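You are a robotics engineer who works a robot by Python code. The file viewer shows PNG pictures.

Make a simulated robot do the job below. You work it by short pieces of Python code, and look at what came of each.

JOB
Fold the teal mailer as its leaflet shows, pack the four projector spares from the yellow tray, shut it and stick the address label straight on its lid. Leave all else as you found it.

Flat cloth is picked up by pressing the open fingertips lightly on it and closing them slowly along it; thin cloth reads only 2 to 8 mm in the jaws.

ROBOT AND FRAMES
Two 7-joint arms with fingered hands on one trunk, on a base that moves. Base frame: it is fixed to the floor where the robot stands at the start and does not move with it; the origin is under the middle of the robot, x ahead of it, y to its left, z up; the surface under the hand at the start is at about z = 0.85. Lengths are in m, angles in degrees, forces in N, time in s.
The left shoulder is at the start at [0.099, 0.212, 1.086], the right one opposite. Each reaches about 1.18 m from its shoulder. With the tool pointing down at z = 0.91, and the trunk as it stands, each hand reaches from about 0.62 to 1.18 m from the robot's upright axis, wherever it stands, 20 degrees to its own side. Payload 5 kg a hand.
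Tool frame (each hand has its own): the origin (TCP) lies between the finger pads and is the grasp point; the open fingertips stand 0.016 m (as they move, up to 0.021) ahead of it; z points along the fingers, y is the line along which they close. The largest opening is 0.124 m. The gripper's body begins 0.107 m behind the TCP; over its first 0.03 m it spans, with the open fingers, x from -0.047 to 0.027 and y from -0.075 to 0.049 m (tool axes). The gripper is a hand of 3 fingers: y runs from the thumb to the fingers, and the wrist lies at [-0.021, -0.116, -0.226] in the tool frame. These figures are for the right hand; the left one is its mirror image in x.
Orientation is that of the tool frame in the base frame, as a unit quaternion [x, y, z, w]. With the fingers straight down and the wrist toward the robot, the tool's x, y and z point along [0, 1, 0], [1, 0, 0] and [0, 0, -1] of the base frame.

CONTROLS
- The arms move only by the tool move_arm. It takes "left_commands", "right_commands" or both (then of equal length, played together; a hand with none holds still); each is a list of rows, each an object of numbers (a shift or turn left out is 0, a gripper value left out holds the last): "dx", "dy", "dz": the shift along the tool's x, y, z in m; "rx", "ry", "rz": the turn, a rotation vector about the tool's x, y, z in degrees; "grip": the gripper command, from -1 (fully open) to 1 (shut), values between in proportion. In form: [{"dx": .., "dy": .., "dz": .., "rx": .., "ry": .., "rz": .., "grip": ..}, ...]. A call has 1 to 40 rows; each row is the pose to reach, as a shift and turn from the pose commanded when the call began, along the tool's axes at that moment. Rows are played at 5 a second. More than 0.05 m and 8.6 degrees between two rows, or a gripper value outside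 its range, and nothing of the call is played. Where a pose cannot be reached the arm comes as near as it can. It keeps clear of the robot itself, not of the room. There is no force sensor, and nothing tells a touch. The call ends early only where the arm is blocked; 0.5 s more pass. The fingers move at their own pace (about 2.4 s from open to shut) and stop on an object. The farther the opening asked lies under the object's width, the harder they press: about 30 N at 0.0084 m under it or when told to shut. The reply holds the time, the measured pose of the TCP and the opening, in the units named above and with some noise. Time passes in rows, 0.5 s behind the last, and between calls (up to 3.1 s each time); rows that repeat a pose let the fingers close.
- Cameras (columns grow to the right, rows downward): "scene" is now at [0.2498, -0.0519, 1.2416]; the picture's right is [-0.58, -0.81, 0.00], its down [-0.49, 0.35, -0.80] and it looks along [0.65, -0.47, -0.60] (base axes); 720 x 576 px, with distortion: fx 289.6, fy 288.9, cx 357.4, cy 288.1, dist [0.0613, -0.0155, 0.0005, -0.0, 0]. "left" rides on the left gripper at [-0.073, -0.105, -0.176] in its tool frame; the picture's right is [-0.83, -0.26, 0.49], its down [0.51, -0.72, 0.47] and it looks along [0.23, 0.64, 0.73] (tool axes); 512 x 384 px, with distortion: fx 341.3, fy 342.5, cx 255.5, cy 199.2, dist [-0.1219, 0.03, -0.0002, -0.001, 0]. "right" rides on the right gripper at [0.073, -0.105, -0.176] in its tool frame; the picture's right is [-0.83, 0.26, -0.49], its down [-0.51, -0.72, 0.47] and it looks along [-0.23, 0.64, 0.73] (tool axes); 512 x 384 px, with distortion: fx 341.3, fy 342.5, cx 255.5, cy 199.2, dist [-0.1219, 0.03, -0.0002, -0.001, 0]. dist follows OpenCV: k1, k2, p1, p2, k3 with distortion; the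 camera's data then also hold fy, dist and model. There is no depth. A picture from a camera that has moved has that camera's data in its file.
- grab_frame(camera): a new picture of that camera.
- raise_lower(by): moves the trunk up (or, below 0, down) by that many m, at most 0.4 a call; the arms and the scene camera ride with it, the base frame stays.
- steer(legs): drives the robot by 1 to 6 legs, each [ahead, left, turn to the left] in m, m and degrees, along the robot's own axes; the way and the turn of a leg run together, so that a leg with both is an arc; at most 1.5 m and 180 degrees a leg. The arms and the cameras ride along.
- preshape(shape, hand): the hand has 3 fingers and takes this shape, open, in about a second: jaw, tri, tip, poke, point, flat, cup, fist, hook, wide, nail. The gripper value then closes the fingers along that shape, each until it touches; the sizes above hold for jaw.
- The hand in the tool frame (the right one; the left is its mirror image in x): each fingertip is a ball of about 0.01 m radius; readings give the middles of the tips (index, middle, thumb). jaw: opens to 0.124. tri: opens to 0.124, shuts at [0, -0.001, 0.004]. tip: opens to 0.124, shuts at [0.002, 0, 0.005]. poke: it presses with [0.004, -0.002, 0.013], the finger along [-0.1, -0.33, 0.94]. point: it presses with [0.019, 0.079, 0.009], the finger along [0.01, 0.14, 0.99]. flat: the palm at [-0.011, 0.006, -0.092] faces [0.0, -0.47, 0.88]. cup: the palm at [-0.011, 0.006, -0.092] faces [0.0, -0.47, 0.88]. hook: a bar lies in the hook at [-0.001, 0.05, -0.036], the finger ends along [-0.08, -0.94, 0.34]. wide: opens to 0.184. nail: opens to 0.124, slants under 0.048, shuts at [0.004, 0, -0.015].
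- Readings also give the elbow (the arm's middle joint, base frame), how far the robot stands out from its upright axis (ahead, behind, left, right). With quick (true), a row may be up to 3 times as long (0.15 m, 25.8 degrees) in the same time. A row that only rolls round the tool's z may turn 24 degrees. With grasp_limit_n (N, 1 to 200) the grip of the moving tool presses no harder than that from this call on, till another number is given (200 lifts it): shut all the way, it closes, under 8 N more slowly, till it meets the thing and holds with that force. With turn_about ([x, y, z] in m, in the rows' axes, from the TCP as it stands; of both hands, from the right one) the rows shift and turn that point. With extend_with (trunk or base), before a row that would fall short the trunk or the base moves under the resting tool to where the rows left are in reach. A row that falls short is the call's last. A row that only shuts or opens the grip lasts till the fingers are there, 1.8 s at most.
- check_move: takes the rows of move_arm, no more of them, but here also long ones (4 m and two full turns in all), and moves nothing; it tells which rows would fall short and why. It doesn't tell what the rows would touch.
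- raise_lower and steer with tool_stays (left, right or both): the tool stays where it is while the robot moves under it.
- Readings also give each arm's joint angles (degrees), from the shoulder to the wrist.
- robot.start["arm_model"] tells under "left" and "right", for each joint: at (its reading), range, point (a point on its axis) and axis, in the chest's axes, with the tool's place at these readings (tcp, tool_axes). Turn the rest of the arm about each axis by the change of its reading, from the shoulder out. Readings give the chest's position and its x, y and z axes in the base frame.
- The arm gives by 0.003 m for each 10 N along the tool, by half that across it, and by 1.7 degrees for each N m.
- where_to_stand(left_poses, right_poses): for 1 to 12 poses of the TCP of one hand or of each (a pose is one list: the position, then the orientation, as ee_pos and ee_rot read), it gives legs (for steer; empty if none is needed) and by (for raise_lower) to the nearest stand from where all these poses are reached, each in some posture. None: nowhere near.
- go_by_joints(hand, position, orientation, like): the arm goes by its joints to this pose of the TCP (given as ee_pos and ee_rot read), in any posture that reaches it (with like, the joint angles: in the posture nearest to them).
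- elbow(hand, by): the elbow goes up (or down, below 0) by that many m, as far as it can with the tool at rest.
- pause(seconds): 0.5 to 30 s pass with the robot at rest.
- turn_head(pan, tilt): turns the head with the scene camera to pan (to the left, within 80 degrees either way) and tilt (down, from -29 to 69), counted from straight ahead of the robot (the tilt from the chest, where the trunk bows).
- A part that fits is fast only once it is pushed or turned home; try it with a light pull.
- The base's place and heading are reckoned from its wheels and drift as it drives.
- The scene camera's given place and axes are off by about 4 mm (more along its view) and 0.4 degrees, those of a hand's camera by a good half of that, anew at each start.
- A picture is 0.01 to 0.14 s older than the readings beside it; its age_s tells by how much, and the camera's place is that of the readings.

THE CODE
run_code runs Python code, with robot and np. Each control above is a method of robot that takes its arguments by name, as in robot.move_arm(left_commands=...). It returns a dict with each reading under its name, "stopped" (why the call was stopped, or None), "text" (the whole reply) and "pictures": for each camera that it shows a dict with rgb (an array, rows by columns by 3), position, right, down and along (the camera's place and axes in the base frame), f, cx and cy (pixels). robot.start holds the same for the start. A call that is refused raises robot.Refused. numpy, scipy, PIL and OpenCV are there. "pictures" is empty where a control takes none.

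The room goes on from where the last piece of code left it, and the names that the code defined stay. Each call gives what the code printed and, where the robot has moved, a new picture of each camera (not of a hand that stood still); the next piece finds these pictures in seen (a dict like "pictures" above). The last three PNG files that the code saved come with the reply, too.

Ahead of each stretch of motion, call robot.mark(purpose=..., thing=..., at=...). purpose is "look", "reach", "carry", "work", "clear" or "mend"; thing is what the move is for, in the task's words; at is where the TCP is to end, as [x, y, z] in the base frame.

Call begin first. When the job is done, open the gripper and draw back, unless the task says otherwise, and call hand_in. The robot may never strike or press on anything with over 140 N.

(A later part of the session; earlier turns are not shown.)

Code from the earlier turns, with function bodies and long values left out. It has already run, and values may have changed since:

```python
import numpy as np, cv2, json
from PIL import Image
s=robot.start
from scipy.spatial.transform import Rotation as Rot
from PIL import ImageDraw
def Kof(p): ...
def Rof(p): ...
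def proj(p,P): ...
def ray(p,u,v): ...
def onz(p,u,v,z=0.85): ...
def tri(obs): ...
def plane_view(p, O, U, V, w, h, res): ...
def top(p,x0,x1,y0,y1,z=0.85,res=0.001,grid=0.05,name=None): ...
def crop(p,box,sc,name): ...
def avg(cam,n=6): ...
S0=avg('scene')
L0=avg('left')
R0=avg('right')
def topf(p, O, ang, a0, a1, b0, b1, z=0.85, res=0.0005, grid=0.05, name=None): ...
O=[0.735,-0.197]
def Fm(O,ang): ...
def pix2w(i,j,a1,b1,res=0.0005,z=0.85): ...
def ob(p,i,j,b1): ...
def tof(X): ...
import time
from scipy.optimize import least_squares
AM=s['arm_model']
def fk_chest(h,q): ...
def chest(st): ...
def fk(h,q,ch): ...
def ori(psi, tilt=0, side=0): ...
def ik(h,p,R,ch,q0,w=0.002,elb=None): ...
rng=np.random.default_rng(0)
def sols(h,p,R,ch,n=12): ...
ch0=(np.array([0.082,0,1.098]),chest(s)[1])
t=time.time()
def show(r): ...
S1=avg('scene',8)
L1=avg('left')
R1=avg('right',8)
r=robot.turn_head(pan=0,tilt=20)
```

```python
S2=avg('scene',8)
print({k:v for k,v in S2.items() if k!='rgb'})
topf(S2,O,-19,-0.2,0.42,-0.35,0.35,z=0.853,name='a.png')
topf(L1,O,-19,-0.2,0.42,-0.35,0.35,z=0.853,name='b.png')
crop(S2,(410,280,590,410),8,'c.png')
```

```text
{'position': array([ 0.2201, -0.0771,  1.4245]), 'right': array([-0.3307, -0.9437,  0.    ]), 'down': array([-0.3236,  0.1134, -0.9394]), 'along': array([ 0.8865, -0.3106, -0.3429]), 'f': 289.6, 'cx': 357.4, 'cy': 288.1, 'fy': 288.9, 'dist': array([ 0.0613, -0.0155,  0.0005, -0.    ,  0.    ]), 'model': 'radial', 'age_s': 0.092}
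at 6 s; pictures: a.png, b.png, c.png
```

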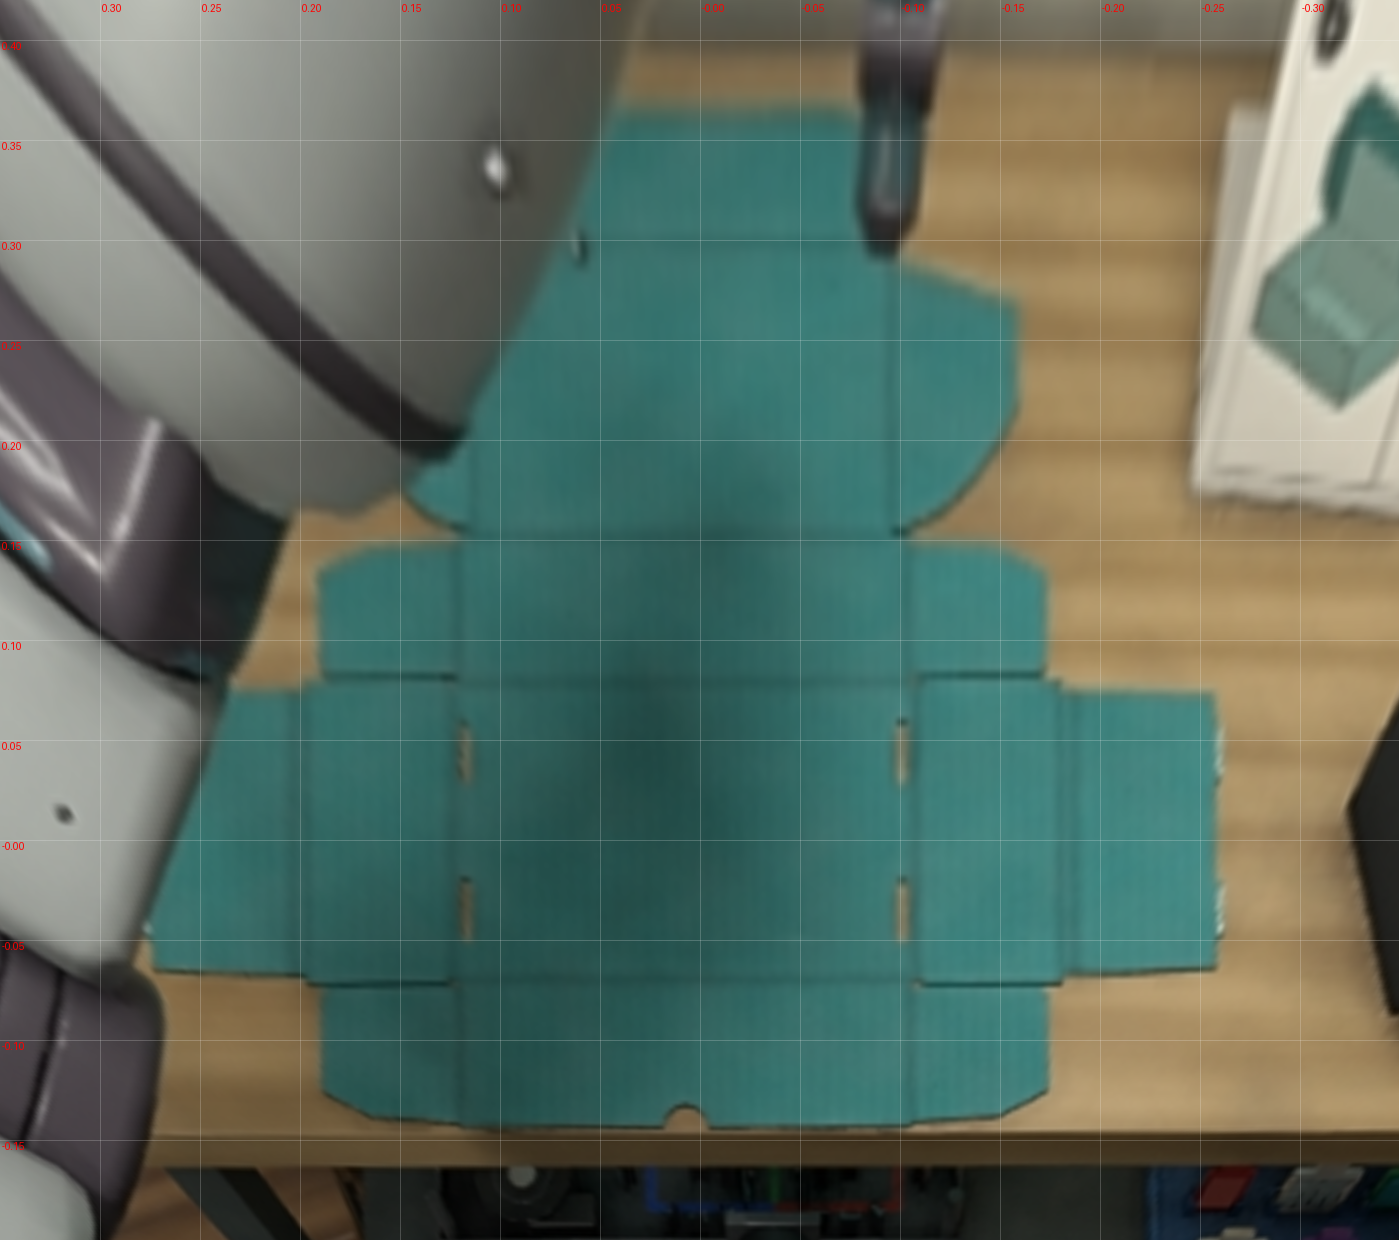

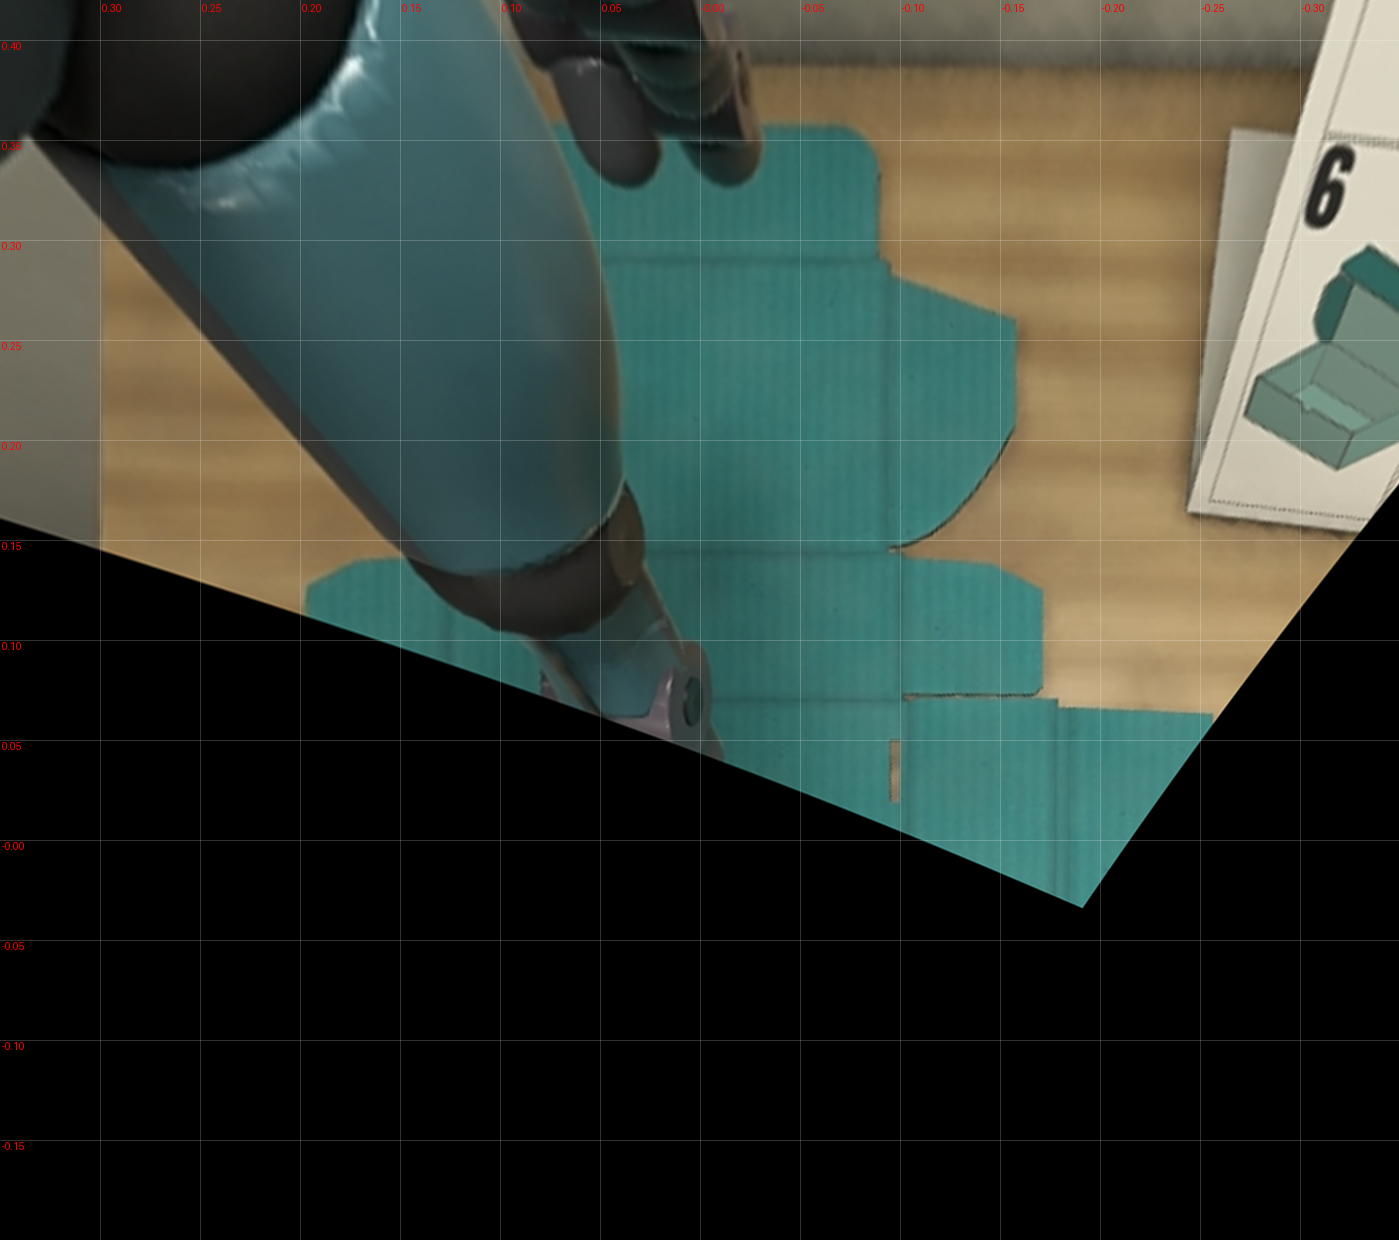

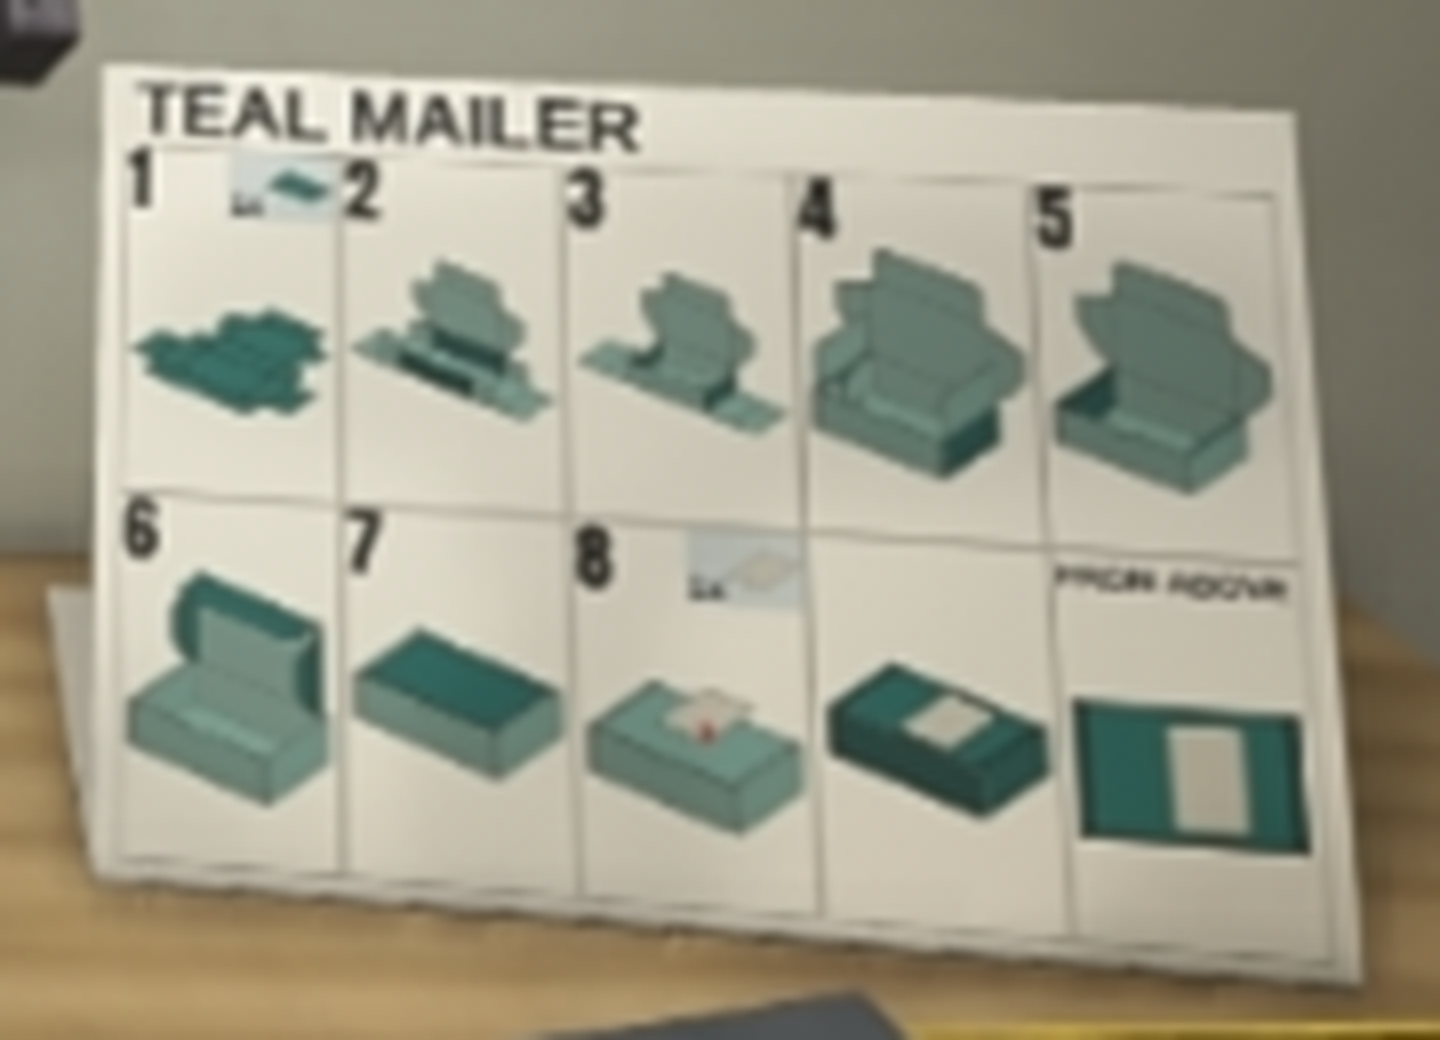

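```python
def obsr(p,d,b1=.35,z=.85):
    return {k:proj(p,pix2w(i,j,0.42,b1,z=z))[0] for k,(i,j) in d.items()}
VIEWS=[
 ('scene',0,S0,obsr(S0,dict(sBL=(479,759),sFL=(479,917),sBR=(916,759),sFR=(915,919),iBL=(164,696),iFL=(166,975),iBR=(1230,702),iFR=(1227,978),wBL=(360,302),wBR=(1035,307),eBL=(334,578),eBR=(1062,578),eFL=(335,1097),eFR=(1060,1100),kBL=(487,538),kBR=(910,538)))),
 ('left',0,L0,obsr(L0,dict(sBL=(463,768),iBL=(143,707),wBL=(346,315),eBL=(316,586),kBL=(474,547),tBL=(474,257)))),
 ('right',0,R0,obsr(R0,dict(sBR=(99,770),iBR=(417,716),iFR=(416,990),wBR=(224,325),eBR=(249,593),kBR=(92,550)),b1=-.05)),
 ('scene',1,S2,obsr(S2,dict(sBL=(465,753),sFL=(466,910),sBR=(902,752),sFR=(902,910),iBR=(1215,693),iFR=(1216,968),iFL=(154,970),wBR=(1018,302),eBL=(318,575),eBR=(1046,573),eFL=(322,1093),eFR=(1049,1091),kBR=(893,532)),z=.853)),
 ('left',1,L1,obsr(L1,dict(sBR=(895,771),iBR=(1213,714),wBR=(1016,320),eBR=(1043,591),eBL=(307,587),kBR=(889,548),tBR=(890,261)),z=.853)),
]
def corr(p,c):
    q=dict(p);R=Rof(p).T
    q['position']=p['position']+R@c[:3];R2=R@Rot.from_rotvec(c[3:]).as_matrix()
    q['right'],q['down'],q['along']=R2.T
    return q
keys='siwekt'
dim0=np.array([[.039,.109],[.069,.267],[.265,.169],[.129,.182],[.148,.104],[.293,.104]])
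def unpack(x):
    return dict(scene=x[0:6],left=x[6:12],right=x[12:18]),x[18:22],x[22:25],x[25:37].reshape(6,2)
def lm(k,dims):
    a,b=dims[keys.index(k[0])];return np.array([a if k[1]=='B' else -a,b if k[2]=='L' else -b,0])
def res(x,pr=False):
    C,pose,odo,dims=unpack(x);out=[]
    for cam,ep,p,o in VIEWS:
        q=corr(p,C[cam]);Rz=Rot.from_euler('z',pose[3]).as_matrix()
        P=np.array([Rz@lm(k,dims)+pose[:3] for k in o])
        if ep==0: P=P@Rot.from_euler('z',odo[2]).as_matrix().T+[odo[0],odo[1],0]
        e=proj(q,P)-np.array(list(o.values()));out.append(e.ravel()/0.5)
        if pr: print(cam,ep,np.abs(e).mean().round(2),np.abs(e).max().round(2))
    sg=np.array([.003,.003,.005,.005,.005,.005])
    out+= [C['scene']/sg,C['left']/sg/0.6,C['right']/sg/0.6,odo/[.004,.004,.006],[(pose[2]-0.853)/0.004]]
    return np.concatenate(out)
x0=np.concatenate([np.zeros(18),[O[0],O[1],.853,np.radians(-19)],np.zeros(3),dim0.ravel()])
f=least_squares(res,x0,x_scale=0.003);res(f.x,True)
CAL,pose,odo,dims=unpack(f.x)
cov=np.linalg.inv(f.jac.T@f.jac)
np.set_printoptions(suppress=True,precision=4,linewidth=150)
print(CAL,pose,np.degrees(pose[3]),np.sqrt(np.diag(cov))[18:22],odo,dims,sep='\n')
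```

```text
scene 0 0.13 0.41
left 0 0.23 0.45
right 0 0.19 0.48
scene 1 0.16 0.42
left 1 0.18 0.6
{'scene': array([-0.0039, -0.0009, -0.0114, -0.0054,  0.0032, -0.0015]), 'left': array([ 0.0023,  0.0013,  0.0006, -0.0025,  0.0013, -0.0043]), 'right': array([ 0.0008,  0.0006, -0.001 ,  0.0008,  0.0016, -0.0019])}
[ 0.731  -0.1857  0.8527 -0.3308]
-18.950961118973282
[0.0018 0.0011 0.0021 0.0022]
[ 0.0007 -0.0001 -0.0043]
[[0.0397 0.1094]
 [0.0685 0.267 ]
 [0.2635 0.1688]
 [0.1295 0.1826]
 [0.1497 0.1054]
 [0.2924 0.106 ]]
at 6 s; pictures: none, as the robot has not moved
```

```python
from scipy.spatial.transform import Slerp
WO=np.array([0.731,-0.1857,0.85]);WR=Rot.from_euler('z',-18.95,degrees=True).as_matrix()
def w2b(p): return WO+WR@np.array(p,float)
def b2w(p): return (np.array(p,float)-WO)@WR
def camW(p,cam):
    q=corr(p,CAL[cam]);q['position']=b2w(q['position'])
    for k in('right','down','along'): q[k]=WR.T@q[k]
    return q
def look(cam,n=3): return camW(avg(cam,n),cam)
def state():
    return robot.grab_frame(camera='scene')
g=state();print([k for k in g])
def poseW(r,h): return b2w(r[h+'_ee_pos']),WR.T@Rot.from_quat(r[h+'_ee_rot']).as_matrix()
def chW(r):
    c,C=chest(r);return b2w(c),WR.T@C
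CH=chW(r);print(CH)
for h in('left','right'):
    print(h,poseW(r,h)[0],fk(h,r[h+'_joint angles'],CH)[2][[1,3,5]])
for h,p,R in(('left',[0.16,0.19,0.08],ori(-58,20)),('right',[-0.03,-0.0,0.10],ori(25))):
    print(h)
    for q,e,m in sols(h,p,R,CH,25): 
        if q[4]>0 and q[1]<90: print(q.round(0),e.round(2),round(m))
```

```text
['stopped', 'text', 'taken', 'pictures']
(array([-0.6956, -0.0621,  0.39  ]), array([[ 0.8843,  0.0056,  0.4669],
       [-0.0049,  1.    , -0.0026],
       [-0.4669,  0.    ,  0.8843]]))
left [ 0.0808 -0.0858  0.2166] [[-0.6768  0.1495  0.3807]
 [-0.2448  0.2339  0.1897]
 [-0.0352 -0.0638  0.4421]]
right [-0.2457 -0.6958  0.2215] [[-0.6791 -0.2739  0.3807]
 [-0.7014 -0.6182  0.7141]
 [-0.362  -0.7167  0.4469]]
left
[135.  -5. 142.  70. 107.  79.  54.] [-0.21  0.13  0.49] 5
[101. -17.  77.  70. 164. 106.  81.] [-0.23  0.04  0.25] 0
[101. -17.  77.  70. 164. 106.  81.] [-0.23  0.04  0.25] 0
[101. -17.  77.  70. 164. 106.  81.] [-0.23  0.04  0.25] 0
[ 81.  39. -37.  70.  95. -63. -50.] [-0.35  0.43  0.17] 52
[ 81.  39. -36.  70.  94. -63. -50.] [-0.35  0.43  0.17] 52
[ 79.  37. -32.  70.  91. -65. -50.] [-0.35  0.42  0.16] 50
[ 77.  34. -25.  70.  86. -69. -50.] [-0.35  0.4   0.14] 46
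[ 75.  30. -18.  70.  80. -74. -51.] [-0.34  0.38  0.12] 41
[ 74.  12.  10.  70.  54. -92. -58.] [-0.32  0.25  0.08] 23
right
[ 155.    9. -145.  109.   59.  -25.   97.] [-0.28 -0.33  0.65] 2
[110.  31. -88. 109.  53. -69.  58.] [-0.26 -0.49  0.33] 35
[106.  31. -83. 109.  51. -72.  56.] [-0.26 -0.49  0.3 ] 35
[103.  30. -79. 109.  49. -75.  54.] [-0.26 -0.49  0.27] 35
[ 99.  30. -75. 109.  48. -77.  51.] [-0.27 -0.48  0.25] 35
[ 89.  26. -62. 109.  42. -85.  44.] [-0.28 -0.46  0.18] 30
[ 86.  25. -59. 109.  41. -86.  42.] [-0.29 -0.45  0.16] 29
[ 84.  23. -56. 109.  39. -88.  40.] [-0.29 -0.44  0.15] 27
[ 75.  16. -45. 109.  32. -95.  30.] [-0.32 -0.39  0.09] 20
at 6 s; pictures: none, as the robot has not moved
```

```python
pL=np.array([0.15,0.20,0.09]);RL=ori(-58,20)
pR=np.array([-0.06,-0.03,0.13]);RR=ori(25)
qL,e,a,pts=ik('left',pL,RL,CH,[95,40,-60,70,100,-50,-50],elb=0.33);print(qL.round(0),e,a,pts[3])
qR,e,a,pts=ik('right',pR,RR,CH,[110,31,-88,109,53,-69,58],elb=0.38);print(qR.round(0),e,a,pts[3])
for h,q1 in(('left',qL),('right',qR)):
    q0=np.array(r[h+'_joint angles'])
    for t in np.linspace(0,1,11):
        p,R,pts=fk(h,q0+(q1-q0)*t,CH);print(h,round(t,1),p.round(2),'z',R[:,2].round(2),'elb',pts[3].round(2),'wr',pts[5].round(2))
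```

```text
[108.  51. -89.  72. 134. -42. -61.] 5.697234463841215e-06 0.0008472444282681784 [-0.3501  0.4964  0.3249]
[118.  36. -93. 116.  56. -67.  62.] 7.27497140727879e-09 3.0334901336702813e-06 [-0.2706 -0.5255  0.3799]
left 0.0 [ 0.08 -0.09  0.22] z [-0. -0. -1.] elb [-0.24  0.23  0.19] wr [-0.04 -0.06  0.44]
left 0.1 [ 0.08 -0.08  0.19] z [-0.06  0.07 -1.  ] elb [-0.25  0.26  0.2 ] wr [-0.02 -0.05  0.42]
left 0.2 [ 0.07 -0.07  0.16] z [-0.09  0.12 -0.99] elb [-0.25  0.29  0.22] wr [ 0.   -0.02  0.4 ]
left 0.3 [ 0.07 -0.05  0.14] z [-0.12  0.13 -0.98] elb [-0.25  0.32  0.23] wr [0.02 0.01 0.38]
left 0.4 [ 0.07 -0.03  0.12] z [-0.13  0.11 -0.98] elb [-0.26  0.35  0.25] wr [0.04 0.04 0.36]
left 0.5 [ 0.07 -0.01  0.1 ] z [-0.14  0.07 -0.99] elb [-0.27  0.37  0.26] wr [0.06 0.08 0.34]
left 0.6 [0.08 0.02 0.09] z [-0.12 -0.   -0.99] elb [-0.28  0.4   0.27] wr [0.07 0.13 0.32]
left 0.7 [0.09 0.05 0.09] z [-0.09 -0.09 -0.99] elb [-0.3   0.43  0.29] wr [0.08 0.18 0.3 ]
left 0.8 [0.11 0.09 0.08] z [-0.03 -0.18 -0.98] elb [-0.31  0.45  0.3 ] wr [0.08 0.24 0.29]
left 0.9 [0.13 0.14 0.09] z [ 0.06 -0.25 -0.97] elb [-0.33  0.47  0.31] wr [0.08 0.3  0.27]
left 1.0 [0.15 0.2  0.09] z [ 0.18 -0.29 -0.94] elb [-0.35  0.5   0.32] wr [0.07 0.37 0.26]
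right 0.0 [-0.25 -0.7   0.22] z [ 0. -0. -1.] elb [-0.7  -0.62  0.71] wr [-0.36 -0.72  0.45]
right 0.1 [-0.21 -0.69  0.19] z [ 0.2   0.11 -0.97] elb [-0.73 -0.67  0.64] wr [-0.37 -0.73  0.39]
right 0.2 [-0.17 -0.68  0.16] z [ 0.36  0.19 -0.91] elb [-0.74 -0.71  0.56] wr [-0.36 -0.72  0.33]
right 0.3 [-0.13 -0.65  0.13] z [ 0.45  0.25 -0.86] elb [-0.72 -0.74  0.48] wr [-0.33 -0.69  0.28]
right 0.4 [-0.08 -0.59  0.1 ] z [ 0.48  0.3  -0.82] elb [-0.68 -0.75  0.41] wr [-0.29 -0.64  0.24]
right 0.5 [-0.03 -0.51  0.08] z [ 0.46  0.35 -0.82] elb [-0.62 -0.75  0.35] wr [-0.24 -0.57  0.22]
right 0.6 [ 0.   -0.41  0.08] z [ 0.39  0.39 -0.83] elb [-0.55 -0.73  0.31] wr [-0.19 -0.48  0.22]
right 0.7 [ 0.02 -0.3   0.08] z [ 0.28  0.4  -0.87] elb [-0.47 -0.7   0.29] wr [-0.16 -0.39  0.24]
right 0.8 [ 0.01 -0.19  0.1 ] z [ 0.16  0.34 -0.93] elb [-0.39 -0.65  0.3 ] wr [-0.14 -0.29  0.28]
right 0.9 [-0.02 -0.1   0.11] z [ 0.06  0.21 -0.98] elb [-0.32 -0.59  0.33] wr [-0.14 -0.19  0.32]
right 1.0 [-0.06 -0.03  0.13] z [ 0.  0. -1.] elb [-0.27 -0.53  0.38] wr [-0.16 -0.1   0.36]
at 6 s; pictures: none, as the robot has not moved
```

```python
CMD={};GRIP={'left':-1.0,'right':-1.0};LAST={}
def upd(r):
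    global CH
    LAST.update({k:v for k,v in r.items() if k!='pictures'});CH=chW(r)
def rep(r,hands=('left','right')):
    upd(r)
    print('t',r['t'],'stopped',r['stopped'])
    for h in hands:
        p,R=poseW(r,h);sx=''
        if h in CMD:
            sx='err mm %s deg %s'%(((p-CMD[h][0])*1000).round(1),np.degrees(Rot.from_matrix(R@CMD[h][1].T).as_rotvec()).round(1))
        print(' ',h,p.round(4),sx,'w',r[h+'_width'],'q',np.round(r[h+'_joint angles']).astype(int).tolist(),'elb',b2w(r[h+'_elbow']).round(2))
def mark(purpose,thing,p): robot.mark(purpose=purpose,thing=thing,at=[round(float(v),3) for v in w2b(p)])
def gbj(h,p,R,like):
    r=robot.go_by_joints(hand=h,position=w2b(p).tolist(),orientation=Rot.from_matrix(WR@R).as_quat().tolist(),like=[float(v) for v in like])
    CMD[h]=(np.array(p,float),R);rep(r);return r
qL,e,a,pts=ik('left',pL,RL,CH,[95,40,-60,70,100,-50,-50],elb=0.27);print(qL.round(0))
pR=np.array([-0.12,-0.17,0.24]);RR=ori(25,10)
qR,e,a,pts=ik('right',pR,RR,CH,[110,31,-88,109,53,-69,58],elb=0.38);print(qR.round(0),e,a,pts[3])
q0=np.array(r['right_joint angles'])
hs=[fk('right',q0+(qR-q0)*t,CH)[0] for t in np.linspace(0,1,11)];print(np.round(hs,2))
assert min(x[2] for x in hs)>0.13
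mark('reach','lid wing of the mailer',pL)
r=gbj('left',pL,RL,qL)
mark('reach','mailer base',pR)
r=gbj('right',pR,RR,qR)
```

```text
[ 96.  49. -69.  72. 119. -49. -55.]
[116.  59. -79. 133.  59. -68.  54.] 2.658163476236317e-08 6.366880496542787e-06 [-0.402  -0.6655  0.38  ]
[[-0.25 -0.7   0.22]
 [-0.21 -0.68  0.21]
 [-0.18 -0.66  0.21]
 [-0.15 -0.63  0.2 ]
 [-0.11 -0.59  0.19]
 [-0.08 -0.54  0.19]
 [-0.06 -0.47  0.19]
 [-0.05 -0.39  0.2 ]
 [-0.05 -0.31  0.21]
 [-0.08 -0.23  0.23]
 [-0.12 -0.17  0.24]]
t 9.4 stopped None
  left [0.1501 0.1987 0.0908] err mm [ 0.1 -1.3  0.8] deg [ 0.2  0.  -0.1] w 0.1238 q [99, 50, -72, 72, 121, -47, -55] elb [-0.36  0.49  0.28]
  right [-0.2459 -0.6959  0.2214]  w 0.1238 q [36, 137, -43, 116, -22, 15, 144] elb [-0.7  -0.62  0.71]
t 14.6 stopped None
  left [0.15   0.1988 0.0904] err mm [-0.  -1.2  0.4] deg [ 0.2  0.  -0.1] w 0.1238 q [98, 50, -72, 72, 121, -47, -56] elb [-0.36  0.49  0.28]
  right [-0.1207 -0.1698  0.2398] err mm [-0.7  0.2 -0.2] deg [ 0.1 -0.  -0.1] w 0.1238 q [113, 58, -76, 133, 58, -69, 54] elb [-0.4  -0.66  0.37]
at 15 s; pictures: scene, right, left
```

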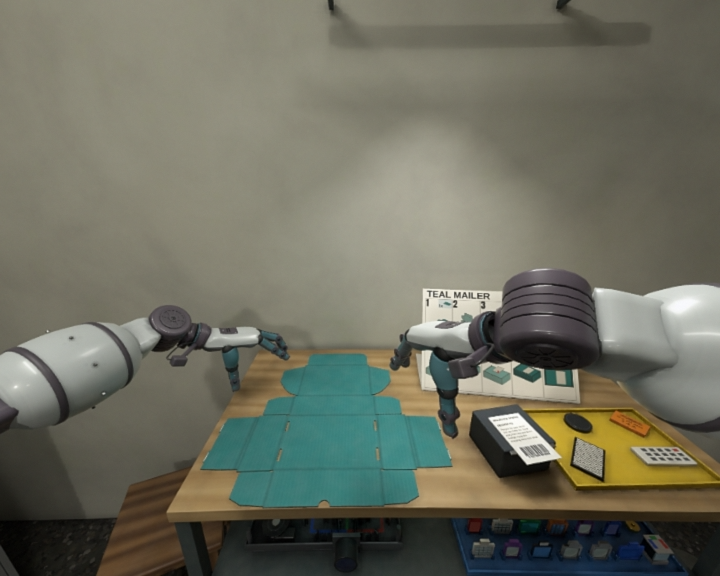

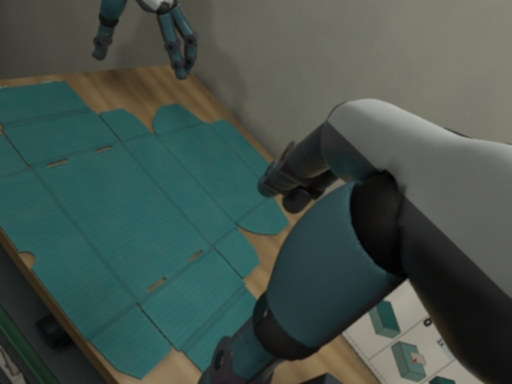

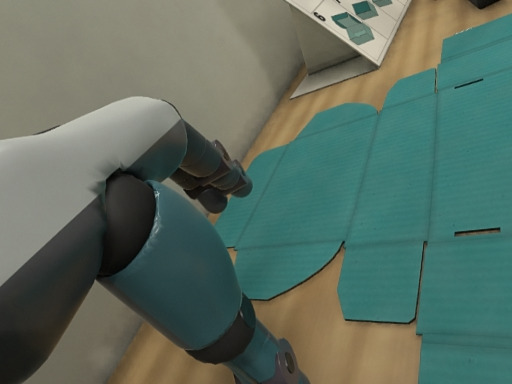

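```python
S3r=avg('scene',6);L3r=avg('left',6);R3r=avg('right',6)
S3,L3,R3=camW(S3r,'scene'),camW(L3r,'left'),camW(R3r,'right')
def topw(p,a0=-0.2,a1=0.42,b0=-0.35,b1=0.35,h=0.0027,res=0.0005,grid=0.05,name=None,pts=None):
    im=topf(p,[0,0],0,a0,a1,b0,b1,z=h,res=res,grid=grid)
    if pts is not None:
        d=ImageDraw.Draw(im)
        for P in pts:
            i,j=(b1-P[1])/res,(a1-P[0])/res;d.ellipse([i-2,j-2,i+2,j+2],outline=(255,0,0))
    if name: im.save(name)
    return im
LM=[lm(k+f+s_,dims) for k in keys for f in 'BF' for s_ in 'LR' if f=='B' or k in 'sie']
topw(L3,name='a.png',pts=LM);topw(R3,name='b.png',pts=LM);crop(L3,(200,150,512,384),5,'c.png')
```

```text
at 15 s; pictures: a.png, b.png, c.png
```

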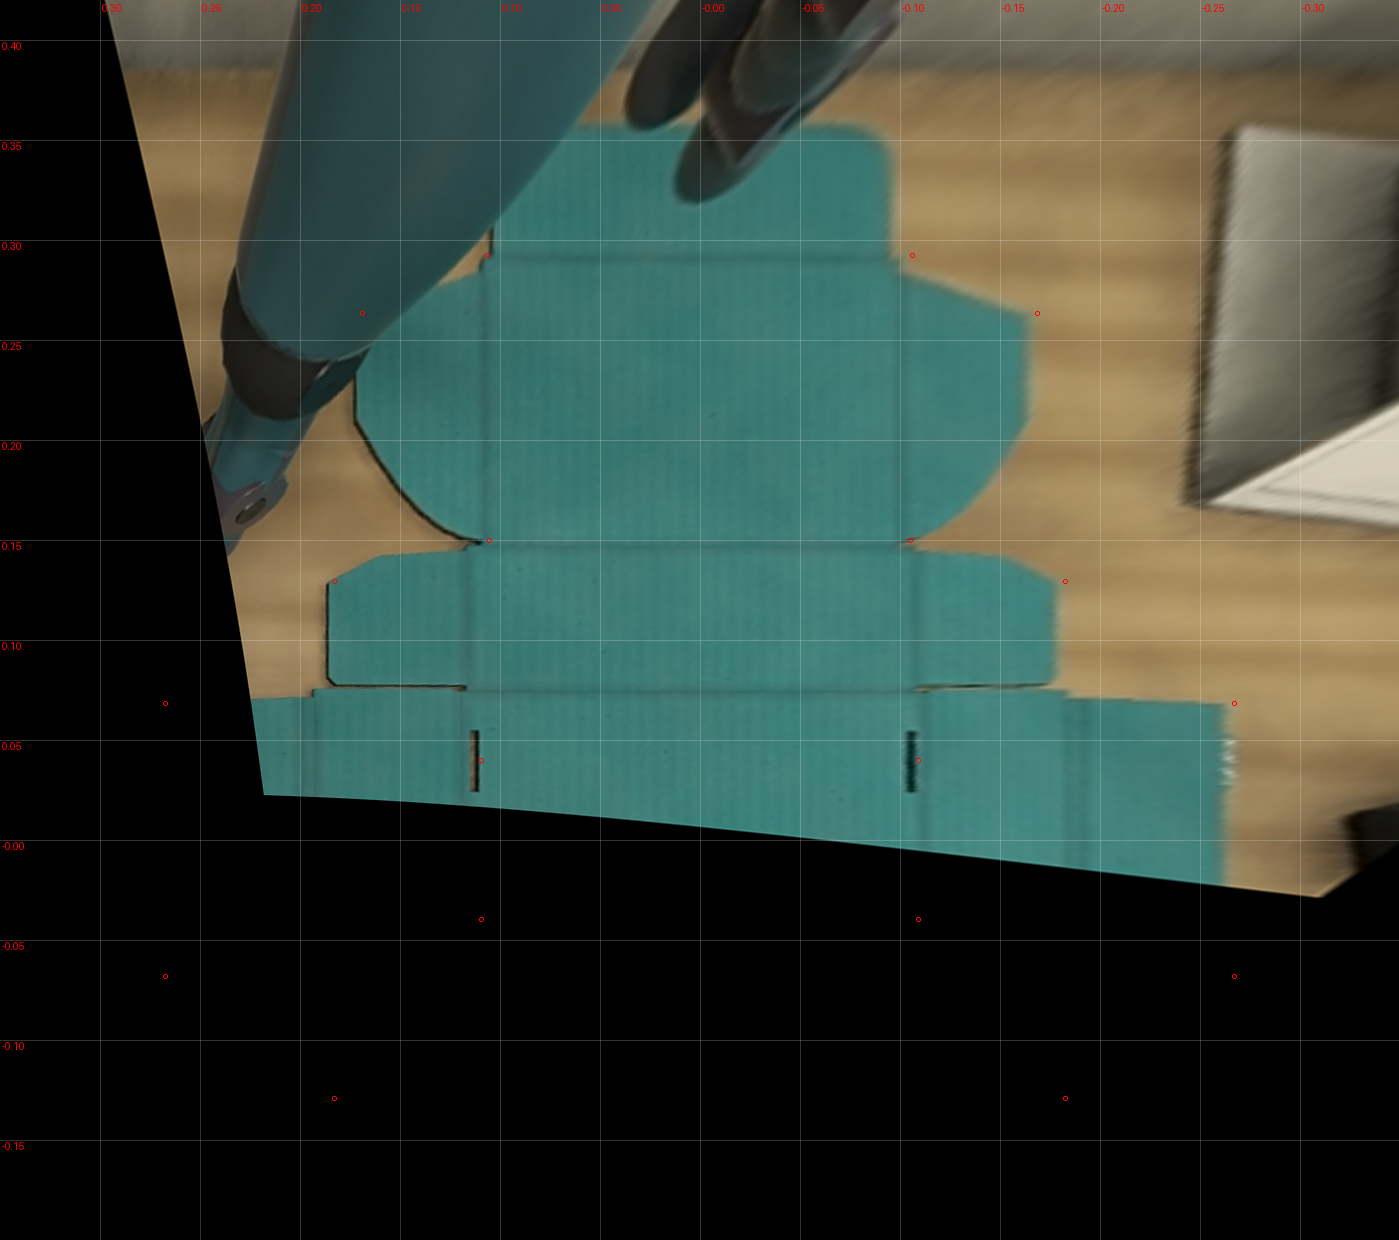

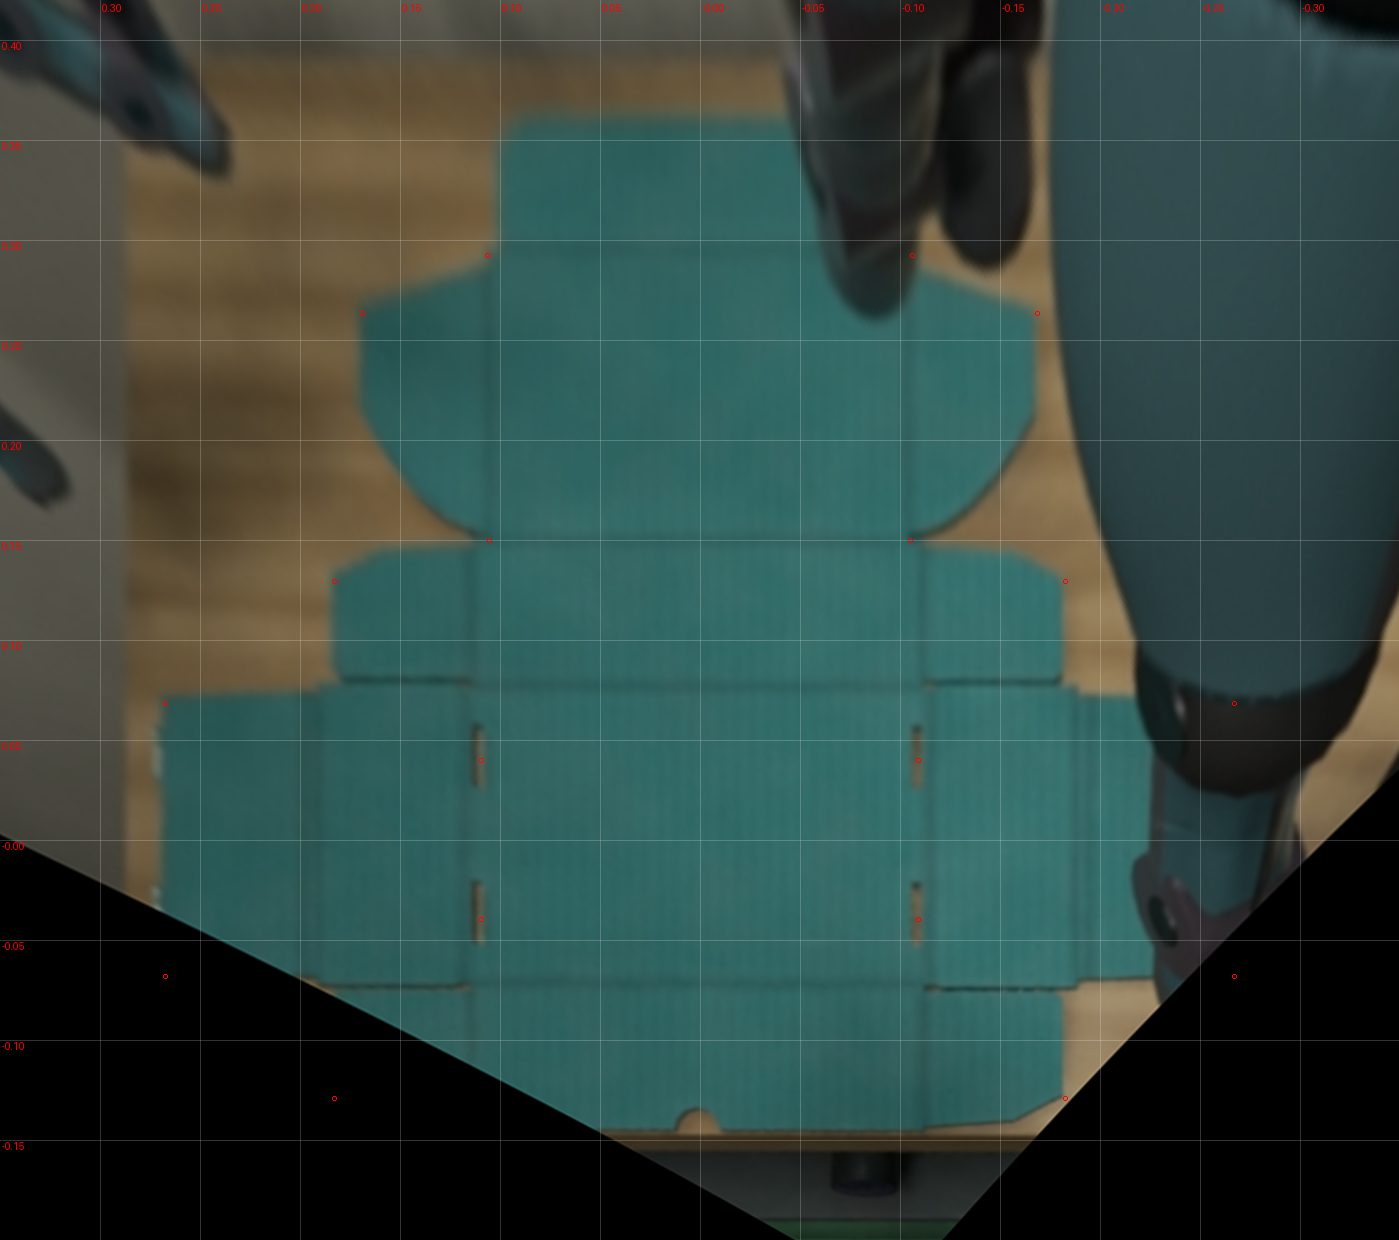

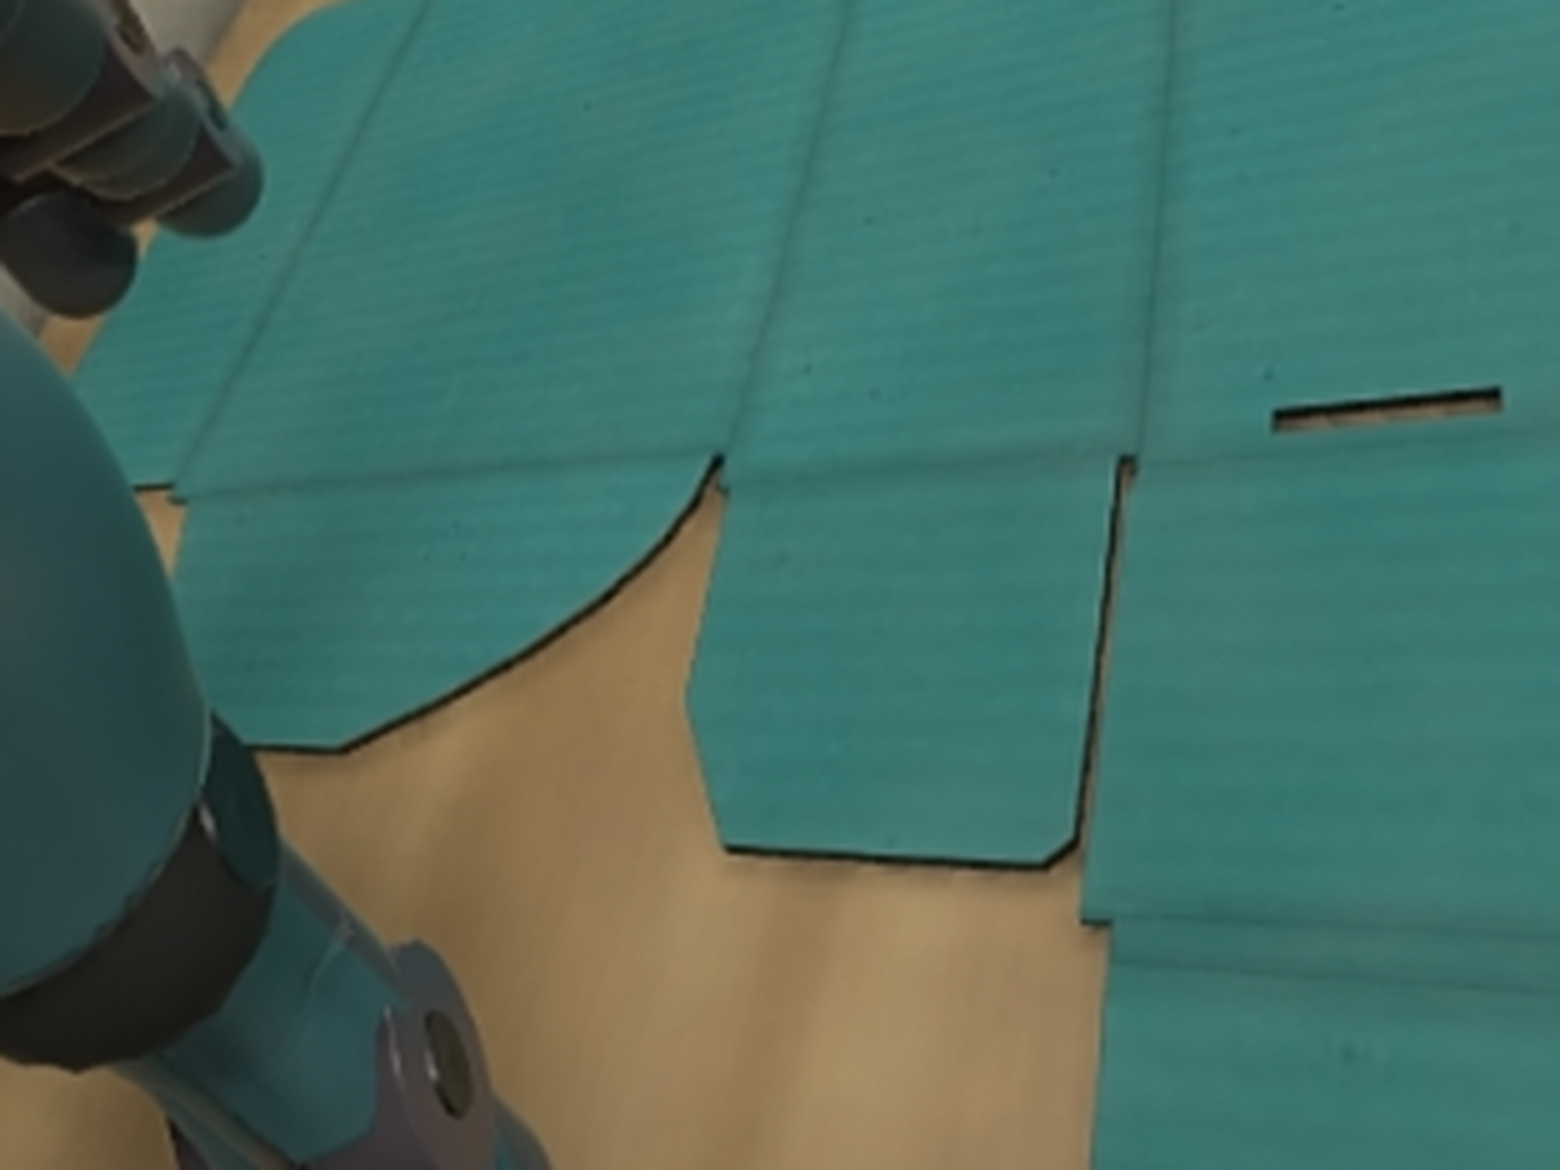

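```python
def obw(p,d,h=0.0027,a1=.42,b1=.35,res=.0005): return {k:proj(p,[a1-j*res,b1-i*res,h])[0] for k,(i,j) in d.items()}
VIEWS+=[('left',1,L3r,obw(L3,dict(sBL=(474.5,761),sBR=(911,762),iBR=(1224,704),wBR=(1029,315),eBL=(328,584),eBR=(1058,583),kBL=(482,543),kBR=(902,542),tBL=(484,257),tBR=(899,259)))),
 ('right',1,R3r,obw(R3,dict(sBL=(478,757),sFL=(478,912),sBR=(917,757),sFR=(916,914),iBL=(161,696),wBL=(360,307),wBR=(1036,308),eBL=(332,574),eBR=(1063,577),eFR=(1063,1095),kBL=(487,536),kBR=(909,537))))]
f=least_squares(res,f.x,x_scale=0.003);res(f.x,True)
CAL,pose,odo,dims=unpack(f.x)
cov=np.linalg.inv(f.jac.T@f.jac)
print(CAL,b2w(pose[:3]),np.degrees(pose[3]),np.sqrt(np.diag(cov))[18:22],odo,dims,sep='\n')
S3=camW(S3r,'scene')
crop(S3,(130,280,330,420),7,'a.png');crop(S3,(370,250,620,450),6,'b.png')
```

```text
scene 0 0.19 0.73
left 0 0.27 0.51
right 0 0.28 0.71
scene 1 0.2 0.82
left 1 0.22 0.65
left 1 0.21 0.57
right 1 0.18 0.6
{'scene': array([-0.006 ,  0.0019, -0.0104, -0.0041,  0.0041, -0.0005]), 'left': array([ 0.0013,  0.0018,  0.0024, -0.0022,  0.0028, -0.0025]), 'right': array([-0.0004,  0.001 , -0.0006, -0.0014,  0.0005, -0.0009])}
[0.0015 0.0018 0.0002]
-19.088147961145953
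[0.0004 0.0004 0.0012 0.0011]
[-0.0004  0.     -0.0043]
[[0.0395 0.1096]
 [0.0686 0.2675]
 [0.2639 0.1691]
 [0.1294 0.183 ]
 [0.1498 0.1056]
 [0.2931 0.1056]]
at 15 s; pictures: a.png, b.png
```

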